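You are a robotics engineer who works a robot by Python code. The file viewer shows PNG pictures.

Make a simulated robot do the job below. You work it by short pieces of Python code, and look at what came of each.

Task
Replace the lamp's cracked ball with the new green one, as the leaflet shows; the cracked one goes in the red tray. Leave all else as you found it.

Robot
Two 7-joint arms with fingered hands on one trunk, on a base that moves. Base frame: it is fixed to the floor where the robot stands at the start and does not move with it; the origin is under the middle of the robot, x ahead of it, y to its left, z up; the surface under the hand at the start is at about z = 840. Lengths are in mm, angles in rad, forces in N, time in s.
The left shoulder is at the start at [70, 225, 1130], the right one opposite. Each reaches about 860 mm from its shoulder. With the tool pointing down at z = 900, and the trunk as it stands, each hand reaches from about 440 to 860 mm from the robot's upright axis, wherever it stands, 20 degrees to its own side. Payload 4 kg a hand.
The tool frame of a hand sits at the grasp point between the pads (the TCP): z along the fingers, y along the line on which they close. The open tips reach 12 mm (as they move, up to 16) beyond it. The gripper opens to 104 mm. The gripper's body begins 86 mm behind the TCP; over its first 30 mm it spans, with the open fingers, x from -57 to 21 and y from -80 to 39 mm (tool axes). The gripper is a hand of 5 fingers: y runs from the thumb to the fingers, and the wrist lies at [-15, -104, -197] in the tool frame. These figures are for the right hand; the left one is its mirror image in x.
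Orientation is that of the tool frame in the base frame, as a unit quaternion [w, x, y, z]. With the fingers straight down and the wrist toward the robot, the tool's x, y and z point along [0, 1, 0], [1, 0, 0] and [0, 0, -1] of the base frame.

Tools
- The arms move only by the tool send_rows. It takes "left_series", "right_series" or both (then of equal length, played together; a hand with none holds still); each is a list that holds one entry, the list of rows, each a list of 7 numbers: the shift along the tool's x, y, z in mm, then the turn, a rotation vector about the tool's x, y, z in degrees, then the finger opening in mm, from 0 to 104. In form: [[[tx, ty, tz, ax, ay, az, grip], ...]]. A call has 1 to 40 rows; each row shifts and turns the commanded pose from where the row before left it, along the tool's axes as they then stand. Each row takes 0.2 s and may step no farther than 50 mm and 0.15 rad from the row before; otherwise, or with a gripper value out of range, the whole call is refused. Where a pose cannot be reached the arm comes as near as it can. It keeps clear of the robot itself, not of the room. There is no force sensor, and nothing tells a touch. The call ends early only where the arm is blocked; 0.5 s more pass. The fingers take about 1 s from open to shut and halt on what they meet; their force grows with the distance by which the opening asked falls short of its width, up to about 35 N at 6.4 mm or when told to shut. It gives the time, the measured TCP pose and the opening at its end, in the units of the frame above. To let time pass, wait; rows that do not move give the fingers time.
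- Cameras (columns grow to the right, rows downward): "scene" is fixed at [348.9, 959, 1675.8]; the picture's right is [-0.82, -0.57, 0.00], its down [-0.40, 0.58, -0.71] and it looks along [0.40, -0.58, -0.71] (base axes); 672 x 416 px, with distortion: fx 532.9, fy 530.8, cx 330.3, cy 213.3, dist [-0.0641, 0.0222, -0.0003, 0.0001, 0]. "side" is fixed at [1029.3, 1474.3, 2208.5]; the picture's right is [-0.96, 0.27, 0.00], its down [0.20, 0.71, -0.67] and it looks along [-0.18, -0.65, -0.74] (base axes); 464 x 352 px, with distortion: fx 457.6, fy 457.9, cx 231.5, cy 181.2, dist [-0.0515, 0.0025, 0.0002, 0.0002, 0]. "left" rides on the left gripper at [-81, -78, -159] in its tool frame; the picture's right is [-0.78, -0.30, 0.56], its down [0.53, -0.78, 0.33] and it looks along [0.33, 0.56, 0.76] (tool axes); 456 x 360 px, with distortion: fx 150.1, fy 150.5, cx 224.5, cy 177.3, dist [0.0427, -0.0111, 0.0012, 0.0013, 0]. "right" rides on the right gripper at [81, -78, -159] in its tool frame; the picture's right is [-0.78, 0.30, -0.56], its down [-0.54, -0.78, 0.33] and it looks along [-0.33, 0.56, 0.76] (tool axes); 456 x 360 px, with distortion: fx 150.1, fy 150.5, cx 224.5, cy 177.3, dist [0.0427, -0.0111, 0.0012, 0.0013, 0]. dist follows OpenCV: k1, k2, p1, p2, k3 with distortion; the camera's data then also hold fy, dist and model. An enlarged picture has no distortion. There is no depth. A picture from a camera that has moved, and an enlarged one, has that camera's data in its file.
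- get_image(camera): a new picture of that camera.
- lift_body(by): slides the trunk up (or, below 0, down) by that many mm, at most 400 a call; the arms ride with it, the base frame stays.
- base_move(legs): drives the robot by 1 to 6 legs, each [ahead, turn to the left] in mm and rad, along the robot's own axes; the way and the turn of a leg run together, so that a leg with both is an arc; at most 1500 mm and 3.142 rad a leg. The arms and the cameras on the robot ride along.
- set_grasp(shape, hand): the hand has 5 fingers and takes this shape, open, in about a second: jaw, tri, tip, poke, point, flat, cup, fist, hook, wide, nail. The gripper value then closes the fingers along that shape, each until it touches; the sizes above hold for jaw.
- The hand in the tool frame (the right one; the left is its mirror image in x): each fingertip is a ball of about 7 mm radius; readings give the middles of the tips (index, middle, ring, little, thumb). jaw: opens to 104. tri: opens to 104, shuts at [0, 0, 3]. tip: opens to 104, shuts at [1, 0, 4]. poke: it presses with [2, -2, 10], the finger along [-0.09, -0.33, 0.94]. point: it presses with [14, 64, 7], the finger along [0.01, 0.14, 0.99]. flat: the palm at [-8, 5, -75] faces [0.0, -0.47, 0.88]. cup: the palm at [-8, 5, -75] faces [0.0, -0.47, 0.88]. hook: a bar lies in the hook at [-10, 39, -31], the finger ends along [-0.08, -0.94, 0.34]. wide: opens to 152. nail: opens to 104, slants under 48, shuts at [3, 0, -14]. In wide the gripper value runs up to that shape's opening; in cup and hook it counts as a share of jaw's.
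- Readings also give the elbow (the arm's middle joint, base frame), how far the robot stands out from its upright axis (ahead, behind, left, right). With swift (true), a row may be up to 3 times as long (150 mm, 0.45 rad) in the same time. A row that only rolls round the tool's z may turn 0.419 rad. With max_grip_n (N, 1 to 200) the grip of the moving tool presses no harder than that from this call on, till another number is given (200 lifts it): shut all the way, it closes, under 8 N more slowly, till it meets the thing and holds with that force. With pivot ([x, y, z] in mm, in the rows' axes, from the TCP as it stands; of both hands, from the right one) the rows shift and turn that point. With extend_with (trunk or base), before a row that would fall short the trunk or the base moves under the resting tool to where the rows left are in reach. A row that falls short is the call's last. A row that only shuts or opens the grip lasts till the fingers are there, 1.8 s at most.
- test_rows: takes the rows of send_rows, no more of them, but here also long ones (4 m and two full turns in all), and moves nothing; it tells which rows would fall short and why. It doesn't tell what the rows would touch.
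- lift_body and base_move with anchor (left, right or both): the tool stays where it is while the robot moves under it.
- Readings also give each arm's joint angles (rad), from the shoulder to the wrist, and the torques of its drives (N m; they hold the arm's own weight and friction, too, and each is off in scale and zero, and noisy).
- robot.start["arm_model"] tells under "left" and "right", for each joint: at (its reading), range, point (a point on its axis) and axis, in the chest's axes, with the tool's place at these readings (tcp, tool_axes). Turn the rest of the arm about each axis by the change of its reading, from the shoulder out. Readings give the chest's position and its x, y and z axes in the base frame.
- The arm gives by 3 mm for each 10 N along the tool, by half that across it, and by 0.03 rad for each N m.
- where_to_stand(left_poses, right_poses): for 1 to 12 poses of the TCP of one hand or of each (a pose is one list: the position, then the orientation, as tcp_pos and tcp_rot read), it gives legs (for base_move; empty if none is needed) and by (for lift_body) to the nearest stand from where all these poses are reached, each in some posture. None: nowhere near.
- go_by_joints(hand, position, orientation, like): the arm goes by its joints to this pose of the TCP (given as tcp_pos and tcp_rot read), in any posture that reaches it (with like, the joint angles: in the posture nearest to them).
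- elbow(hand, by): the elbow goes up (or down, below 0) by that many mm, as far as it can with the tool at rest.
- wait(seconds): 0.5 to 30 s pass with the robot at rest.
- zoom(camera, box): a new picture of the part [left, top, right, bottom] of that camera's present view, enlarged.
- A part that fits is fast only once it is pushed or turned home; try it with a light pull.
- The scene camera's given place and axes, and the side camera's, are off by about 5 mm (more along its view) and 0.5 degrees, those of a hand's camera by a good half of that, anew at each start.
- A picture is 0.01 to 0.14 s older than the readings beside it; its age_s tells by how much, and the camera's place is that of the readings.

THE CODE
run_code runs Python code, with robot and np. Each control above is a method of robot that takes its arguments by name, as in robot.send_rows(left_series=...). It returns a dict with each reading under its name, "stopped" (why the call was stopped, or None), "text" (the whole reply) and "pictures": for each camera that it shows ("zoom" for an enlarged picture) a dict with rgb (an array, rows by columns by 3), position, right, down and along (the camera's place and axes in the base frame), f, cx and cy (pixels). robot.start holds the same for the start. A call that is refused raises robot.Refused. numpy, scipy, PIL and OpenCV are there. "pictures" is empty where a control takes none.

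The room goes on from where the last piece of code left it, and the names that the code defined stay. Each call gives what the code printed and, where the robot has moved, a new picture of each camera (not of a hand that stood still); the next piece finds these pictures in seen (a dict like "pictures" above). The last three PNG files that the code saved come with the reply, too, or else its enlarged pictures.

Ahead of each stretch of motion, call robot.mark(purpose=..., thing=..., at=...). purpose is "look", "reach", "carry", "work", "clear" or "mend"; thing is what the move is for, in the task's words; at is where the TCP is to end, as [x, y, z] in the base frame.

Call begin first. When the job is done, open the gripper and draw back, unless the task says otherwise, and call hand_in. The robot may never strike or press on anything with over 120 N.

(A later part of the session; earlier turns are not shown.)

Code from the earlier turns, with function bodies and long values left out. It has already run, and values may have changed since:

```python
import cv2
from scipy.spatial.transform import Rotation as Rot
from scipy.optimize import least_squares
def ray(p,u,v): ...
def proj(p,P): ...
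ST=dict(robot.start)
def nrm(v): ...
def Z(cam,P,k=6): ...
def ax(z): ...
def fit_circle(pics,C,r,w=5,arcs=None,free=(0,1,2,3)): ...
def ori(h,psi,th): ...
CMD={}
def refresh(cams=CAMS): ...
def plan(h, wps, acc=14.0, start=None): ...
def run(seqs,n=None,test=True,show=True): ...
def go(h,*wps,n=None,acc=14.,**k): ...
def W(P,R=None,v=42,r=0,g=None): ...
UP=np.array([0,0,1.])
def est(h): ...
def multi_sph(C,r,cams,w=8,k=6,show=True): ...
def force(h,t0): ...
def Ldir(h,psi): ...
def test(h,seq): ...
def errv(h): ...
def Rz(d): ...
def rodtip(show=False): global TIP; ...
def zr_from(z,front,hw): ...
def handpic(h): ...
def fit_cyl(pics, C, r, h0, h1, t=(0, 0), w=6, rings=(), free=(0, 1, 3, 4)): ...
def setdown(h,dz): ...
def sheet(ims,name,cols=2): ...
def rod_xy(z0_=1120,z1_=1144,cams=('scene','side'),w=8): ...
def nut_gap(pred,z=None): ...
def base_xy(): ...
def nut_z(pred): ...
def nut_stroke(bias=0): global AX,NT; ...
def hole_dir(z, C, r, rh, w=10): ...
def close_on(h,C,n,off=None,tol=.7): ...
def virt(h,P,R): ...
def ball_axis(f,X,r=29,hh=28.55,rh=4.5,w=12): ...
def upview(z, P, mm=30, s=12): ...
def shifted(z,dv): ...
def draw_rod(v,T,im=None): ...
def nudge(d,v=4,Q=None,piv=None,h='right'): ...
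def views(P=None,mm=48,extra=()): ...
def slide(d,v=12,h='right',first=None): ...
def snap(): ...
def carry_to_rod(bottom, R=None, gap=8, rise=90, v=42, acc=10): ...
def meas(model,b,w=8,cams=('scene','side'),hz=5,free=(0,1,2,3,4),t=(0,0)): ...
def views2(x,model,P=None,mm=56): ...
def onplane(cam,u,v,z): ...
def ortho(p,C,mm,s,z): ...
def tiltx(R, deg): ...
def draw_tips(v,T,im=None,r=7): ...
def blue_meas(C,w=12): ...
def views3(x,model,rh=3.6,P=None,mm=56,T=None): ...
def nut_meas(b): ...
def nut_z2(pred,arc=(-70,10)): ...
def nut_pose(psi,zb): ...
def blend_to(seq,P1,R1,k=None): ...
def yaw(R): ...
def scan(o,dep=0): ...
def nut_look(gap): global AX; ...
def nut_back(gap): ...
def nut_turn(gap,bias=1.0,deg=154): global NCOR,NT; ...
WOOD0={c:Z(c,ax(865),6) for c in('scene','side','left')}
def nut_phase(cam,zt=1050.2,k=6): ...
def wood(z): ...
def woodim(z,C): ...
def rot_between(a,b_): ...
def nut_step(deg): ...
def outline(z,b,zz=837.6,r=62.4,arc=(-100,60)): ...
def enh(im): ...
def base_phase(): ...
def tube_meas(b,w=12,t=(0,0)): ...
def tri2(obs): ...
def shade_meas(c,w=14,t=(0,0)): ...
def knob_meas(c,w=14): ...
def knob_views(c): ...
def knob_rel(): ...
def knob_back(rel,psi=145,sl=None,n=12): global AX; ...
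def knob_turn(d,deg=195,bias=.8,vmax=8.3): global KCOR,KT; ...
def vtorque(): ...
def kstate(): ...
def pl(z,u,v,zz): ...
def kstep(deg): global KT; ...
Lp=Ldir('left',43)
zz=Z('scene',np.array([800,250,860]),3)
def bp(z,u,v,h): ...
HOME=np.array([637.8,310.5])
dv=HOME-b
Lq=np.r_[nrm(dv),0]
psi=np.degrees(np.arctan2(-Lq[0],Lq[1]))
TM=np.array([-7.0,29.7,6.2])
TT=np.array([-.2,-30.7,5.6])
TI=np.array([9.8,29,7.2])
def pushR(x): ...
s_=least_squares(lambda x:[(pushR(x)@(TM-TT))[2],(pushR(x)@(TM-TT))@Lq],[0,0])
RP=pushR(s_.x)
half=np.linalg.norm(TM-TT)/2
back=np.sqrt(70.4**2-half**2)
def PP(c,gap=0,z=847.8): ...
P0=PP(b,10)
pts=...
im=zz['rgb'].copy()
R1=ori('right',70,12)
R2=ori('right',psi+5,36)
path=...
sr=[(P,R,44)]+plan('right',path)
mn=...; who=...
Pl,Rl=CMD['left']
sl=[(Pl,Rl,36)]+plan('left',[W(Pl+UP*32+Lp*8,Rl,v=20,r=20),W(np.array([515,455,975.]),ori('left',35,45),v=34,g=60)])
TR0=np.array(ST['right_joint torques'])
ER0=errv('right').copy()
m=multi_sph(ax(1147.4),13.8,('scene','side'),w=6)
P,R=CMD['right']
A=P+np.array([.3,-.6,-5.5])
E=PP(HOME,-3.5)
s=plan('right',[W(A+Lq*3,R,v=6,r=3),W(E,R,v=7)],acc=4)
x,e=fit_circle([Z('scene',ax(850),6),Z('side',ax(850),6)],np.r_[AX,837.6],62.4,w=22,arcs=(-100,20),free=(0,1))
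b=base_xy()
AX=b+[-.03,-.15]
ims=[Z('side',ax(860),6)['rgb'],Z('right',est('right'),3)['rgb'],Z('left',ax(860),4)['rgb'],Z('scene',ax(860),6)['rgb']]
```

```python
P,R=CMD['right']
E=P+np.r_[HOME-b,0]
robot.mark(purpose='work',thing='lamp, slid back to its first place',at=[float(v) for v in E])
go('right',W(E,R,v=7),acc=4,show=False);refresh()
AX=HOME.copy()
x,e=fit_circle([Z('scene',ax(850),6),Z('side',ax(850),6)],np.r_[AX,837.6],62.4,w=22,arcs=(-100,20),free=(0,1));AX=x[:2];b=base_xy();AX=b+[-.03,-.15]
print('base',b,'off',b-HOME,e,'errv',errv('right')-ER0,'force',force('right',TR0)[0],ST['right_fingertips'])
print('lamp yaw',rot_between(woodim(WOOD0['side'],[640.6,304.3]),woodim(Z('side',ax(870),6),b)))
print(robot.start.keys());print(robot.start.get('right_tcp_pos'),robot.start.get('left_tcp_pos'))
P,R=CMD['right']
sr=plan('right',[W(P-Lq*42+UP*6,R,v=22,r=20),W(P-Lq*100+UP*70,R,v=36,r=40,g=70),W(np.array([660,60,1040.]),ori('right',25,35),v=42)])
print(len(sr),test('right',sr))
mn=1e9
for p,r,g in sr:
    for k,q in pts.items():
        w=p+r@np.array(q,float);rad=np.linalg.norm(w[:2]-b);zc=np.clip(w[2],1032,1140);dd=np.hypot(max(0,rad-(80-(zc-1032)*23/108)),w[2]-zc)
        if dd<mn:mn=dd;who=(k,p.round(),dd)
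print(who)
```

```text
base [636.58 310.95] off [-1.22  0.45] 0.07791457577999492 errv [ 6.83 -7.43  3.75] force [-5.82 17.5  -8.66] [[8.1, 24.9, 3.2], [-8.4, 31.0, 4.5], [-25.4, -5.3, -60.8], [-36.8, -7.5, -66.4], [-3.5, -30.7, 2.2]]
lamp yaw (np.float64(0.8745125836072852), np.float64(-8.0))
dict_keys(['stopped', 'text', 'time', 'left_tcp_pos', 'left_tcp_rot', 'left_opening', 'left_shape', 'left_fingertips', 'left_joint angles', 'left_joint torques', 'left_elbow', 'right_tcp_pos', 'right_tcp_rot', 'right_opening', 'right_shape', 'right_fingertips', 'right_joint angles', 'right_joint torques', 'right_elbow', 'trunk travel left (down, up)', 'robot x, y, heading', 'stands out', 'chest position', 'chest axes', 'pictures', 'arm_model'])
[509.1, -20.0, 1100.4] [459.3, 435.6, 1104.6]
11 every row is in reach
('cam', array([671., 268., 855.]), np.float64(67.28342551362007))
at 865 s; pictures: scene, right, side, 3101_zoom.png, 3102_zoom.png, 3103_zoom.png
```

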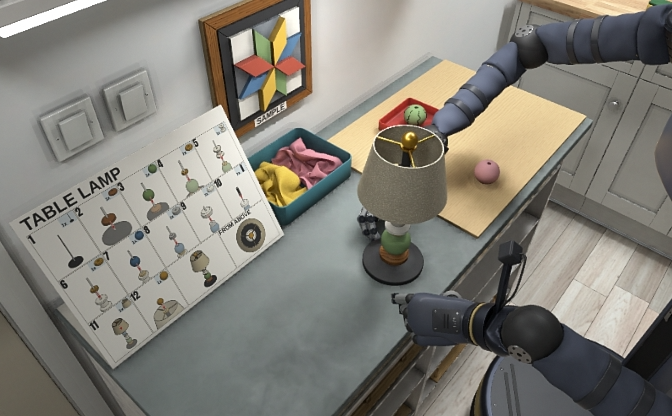

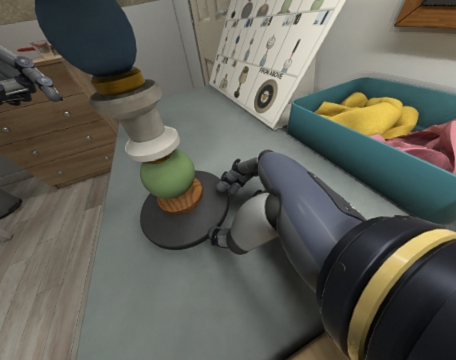

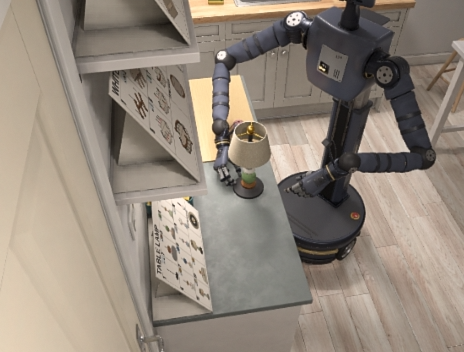

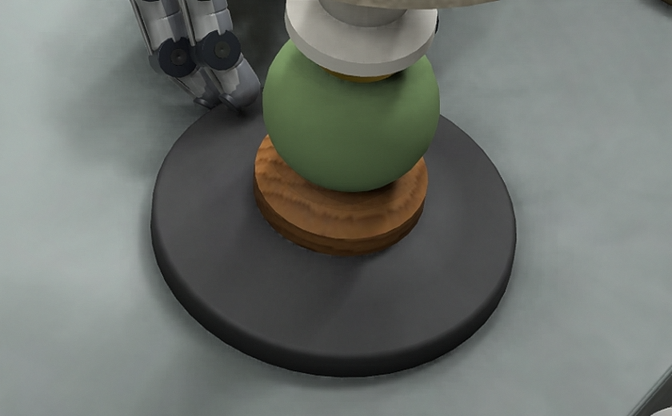

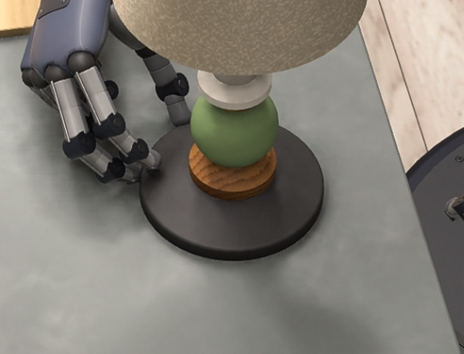

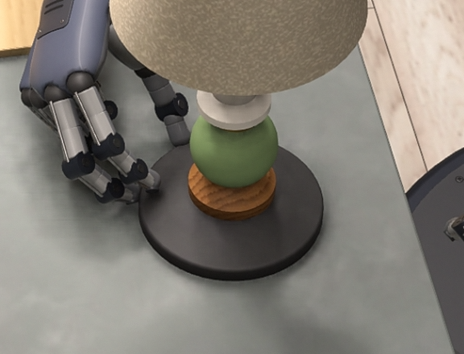

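```python
robot.mark(purpose='clear',thing='lamp',at=[660.,60.,1040.])
run({'right':sr},show=False);refresh()
b=base_xy();AX=b+[-.03,-.15];print('base',b,'off',b-HOME)
m=multi_sph(ax(1147),13.8,('scene','side'),w=6);print('knob',m[0])
r_,dxy,sp,nn,z=knob_rel();print('rel',r_,dxy,sp)
print('lamp yaw',rot_between(woodim(WOOD0['side'],[640.6,304.3]),woodim(Z('side',ax(870),6),b)))
now=robot.get_image(camera='scene')['pictures']['scene']['rgb'];st=robot.start['pictures']['scene']['rgb']
now2=robot.get_image(camera='side')['pictures']['side']['rgb'];st2=robot.start['pictures']['side']['rgb']
df=np.clip(np.abs(now.astype(int)-st.astype(int))*3,0,255).astype(np.uint8)
sheet([st,now,df,Z('scene',np.array([829,-122,875.]),6)['rgb']],'s1.png',2)
sheet([Z('right',ax(960),1.6)['rgb'],Z('left',ax(960),1.6)['rgb'],Z('scene',ax(1000),2)['rgb'],Z('side',ax(1000),4)['rgb']],'s2.png',2)
lf=robot.zoom(camera='scene',box=[0,100,300,380])['pictures']['zoom']['rgb']
from PIL import Image
Image.fromarray(lf).resize((lf.shape[1]*2,lf.shape[0]*2),Image.LANCZOS).save('s3.png')
print(ST['left_tcp_pos'],ST['left_opening'],ST['right_tcp_pos'],ST['right_opening'])
```

```text
base [636.27 311.37] off [-1.53  0.87]
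  scene 86 [ 632.13  320.59 1154.8 ] res [-0.02 -0.07  0.07]
  side 112 [ 636.46  310.91 1146.45] res [ 0.07  0.16 -0.2 ]
knob [ 636.47  310.95 1146.84]
rel [-0.57 -0.25 11.67] [0.51 0.42] 8.0
lamp yaw (np.float64(0.9051388136623902), np.float64(-9.0))
[514.1, 455.6, 973.6] 61.3 [662.2, 57.1, 1040.8] 68.3
at 867 s; pictures: scene, right, side, s1.png, s2.png, s3.png
```

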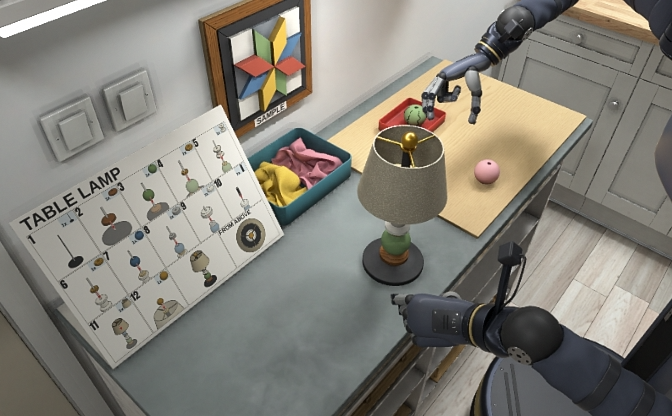

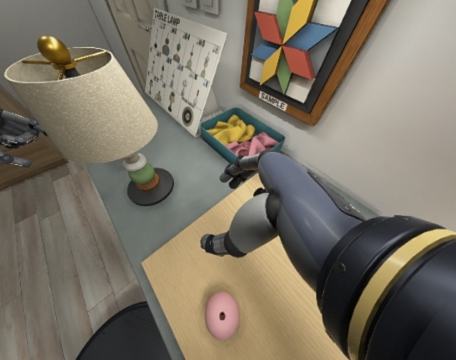

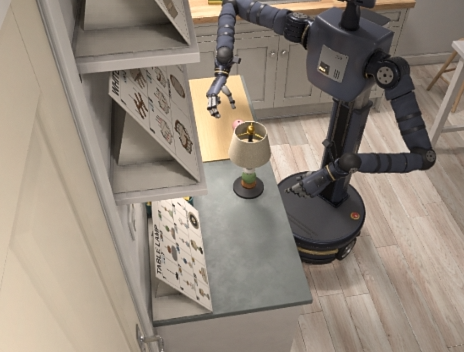

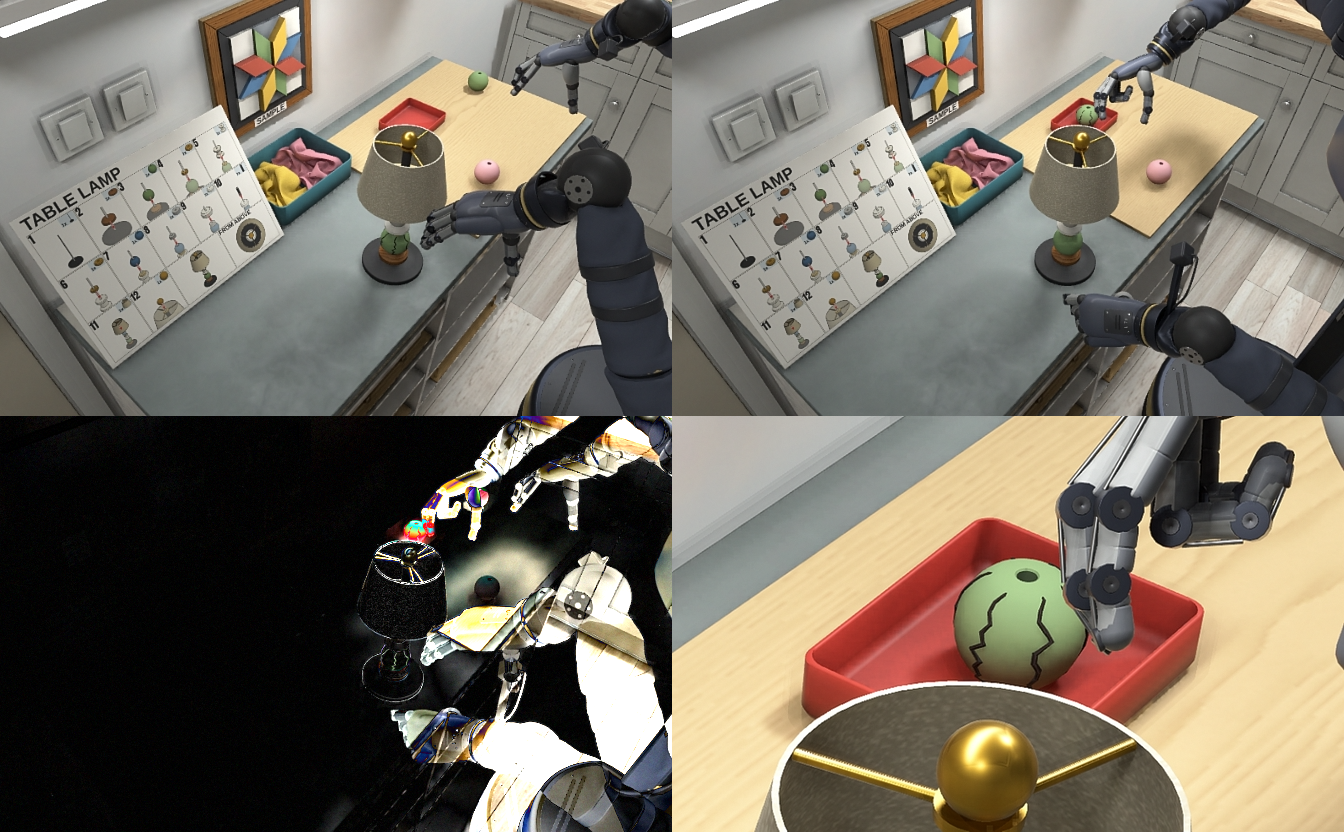

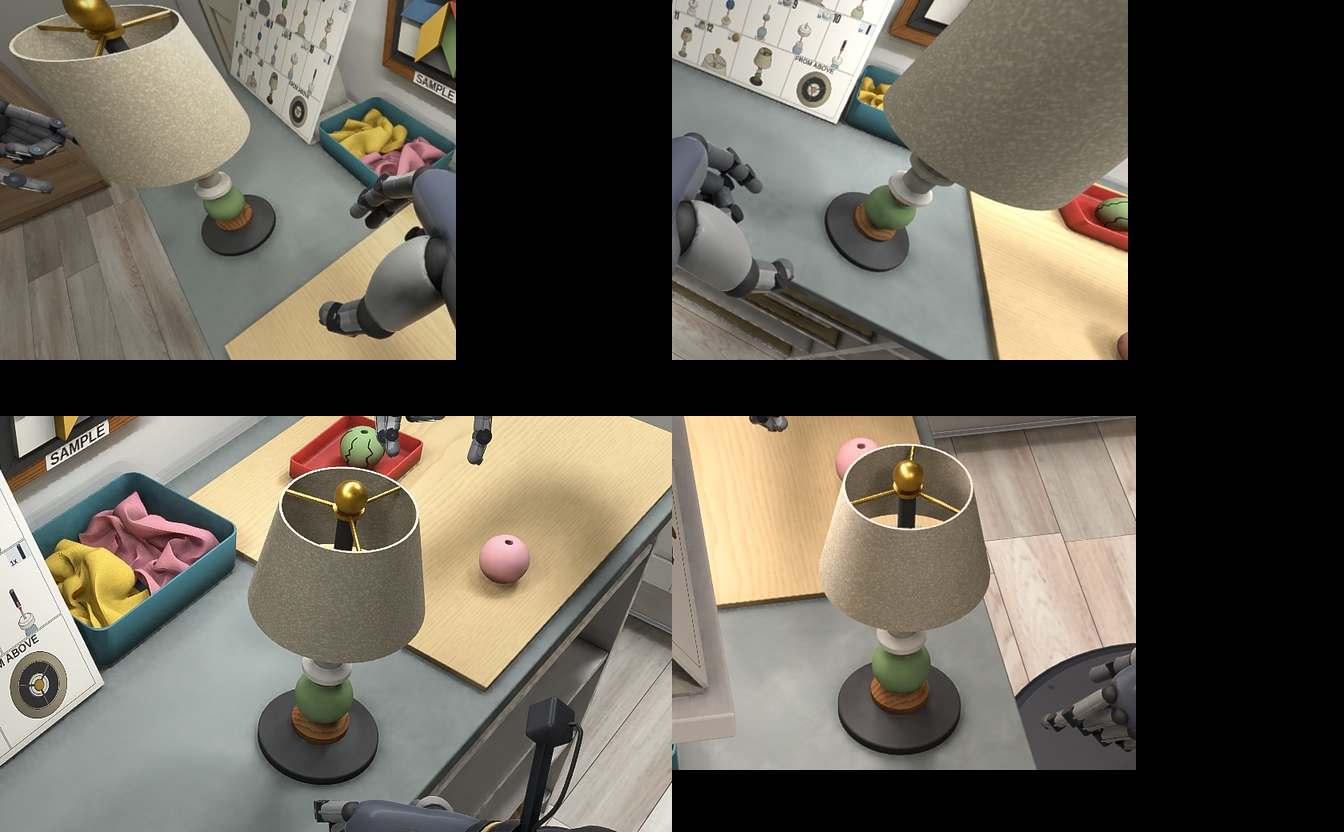

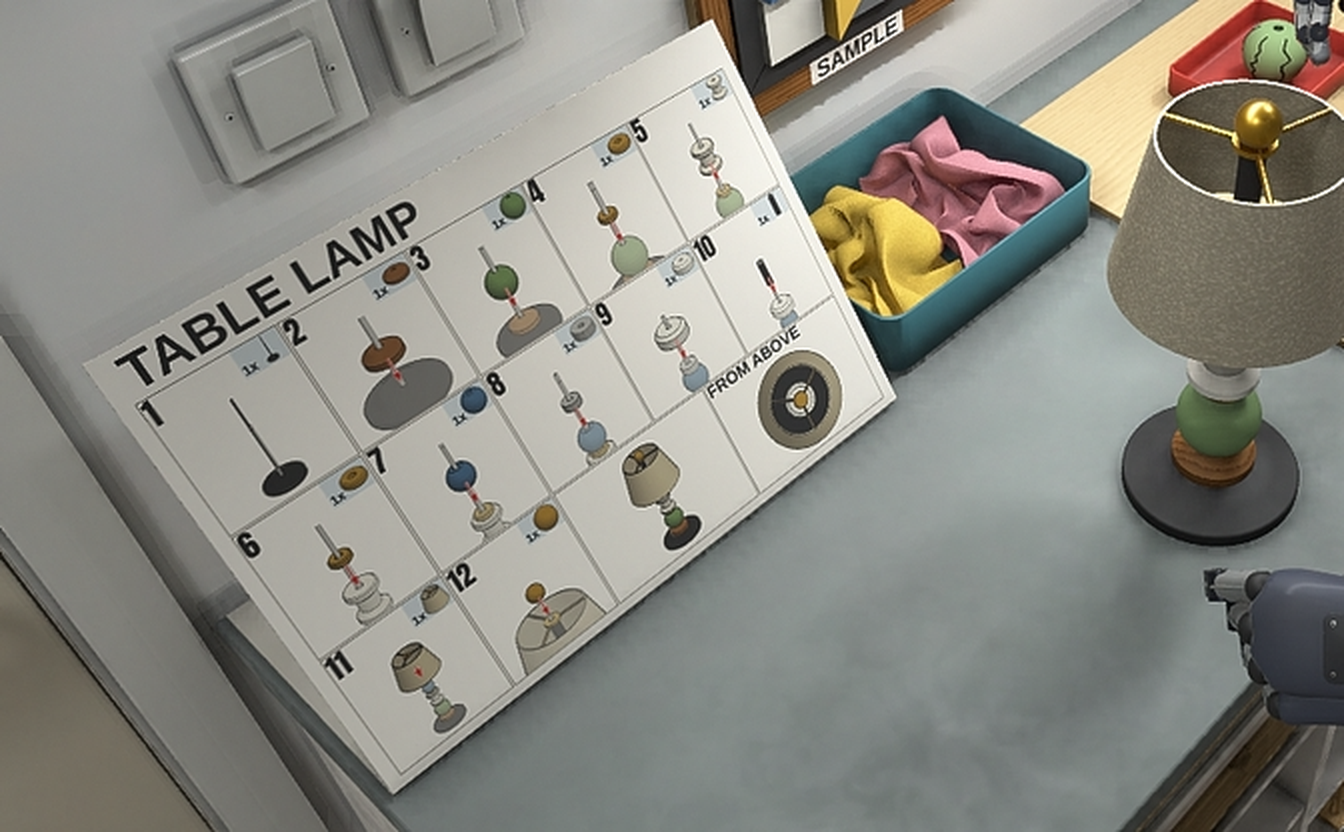

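Request:
hand_in()

```text
Handed in.
```

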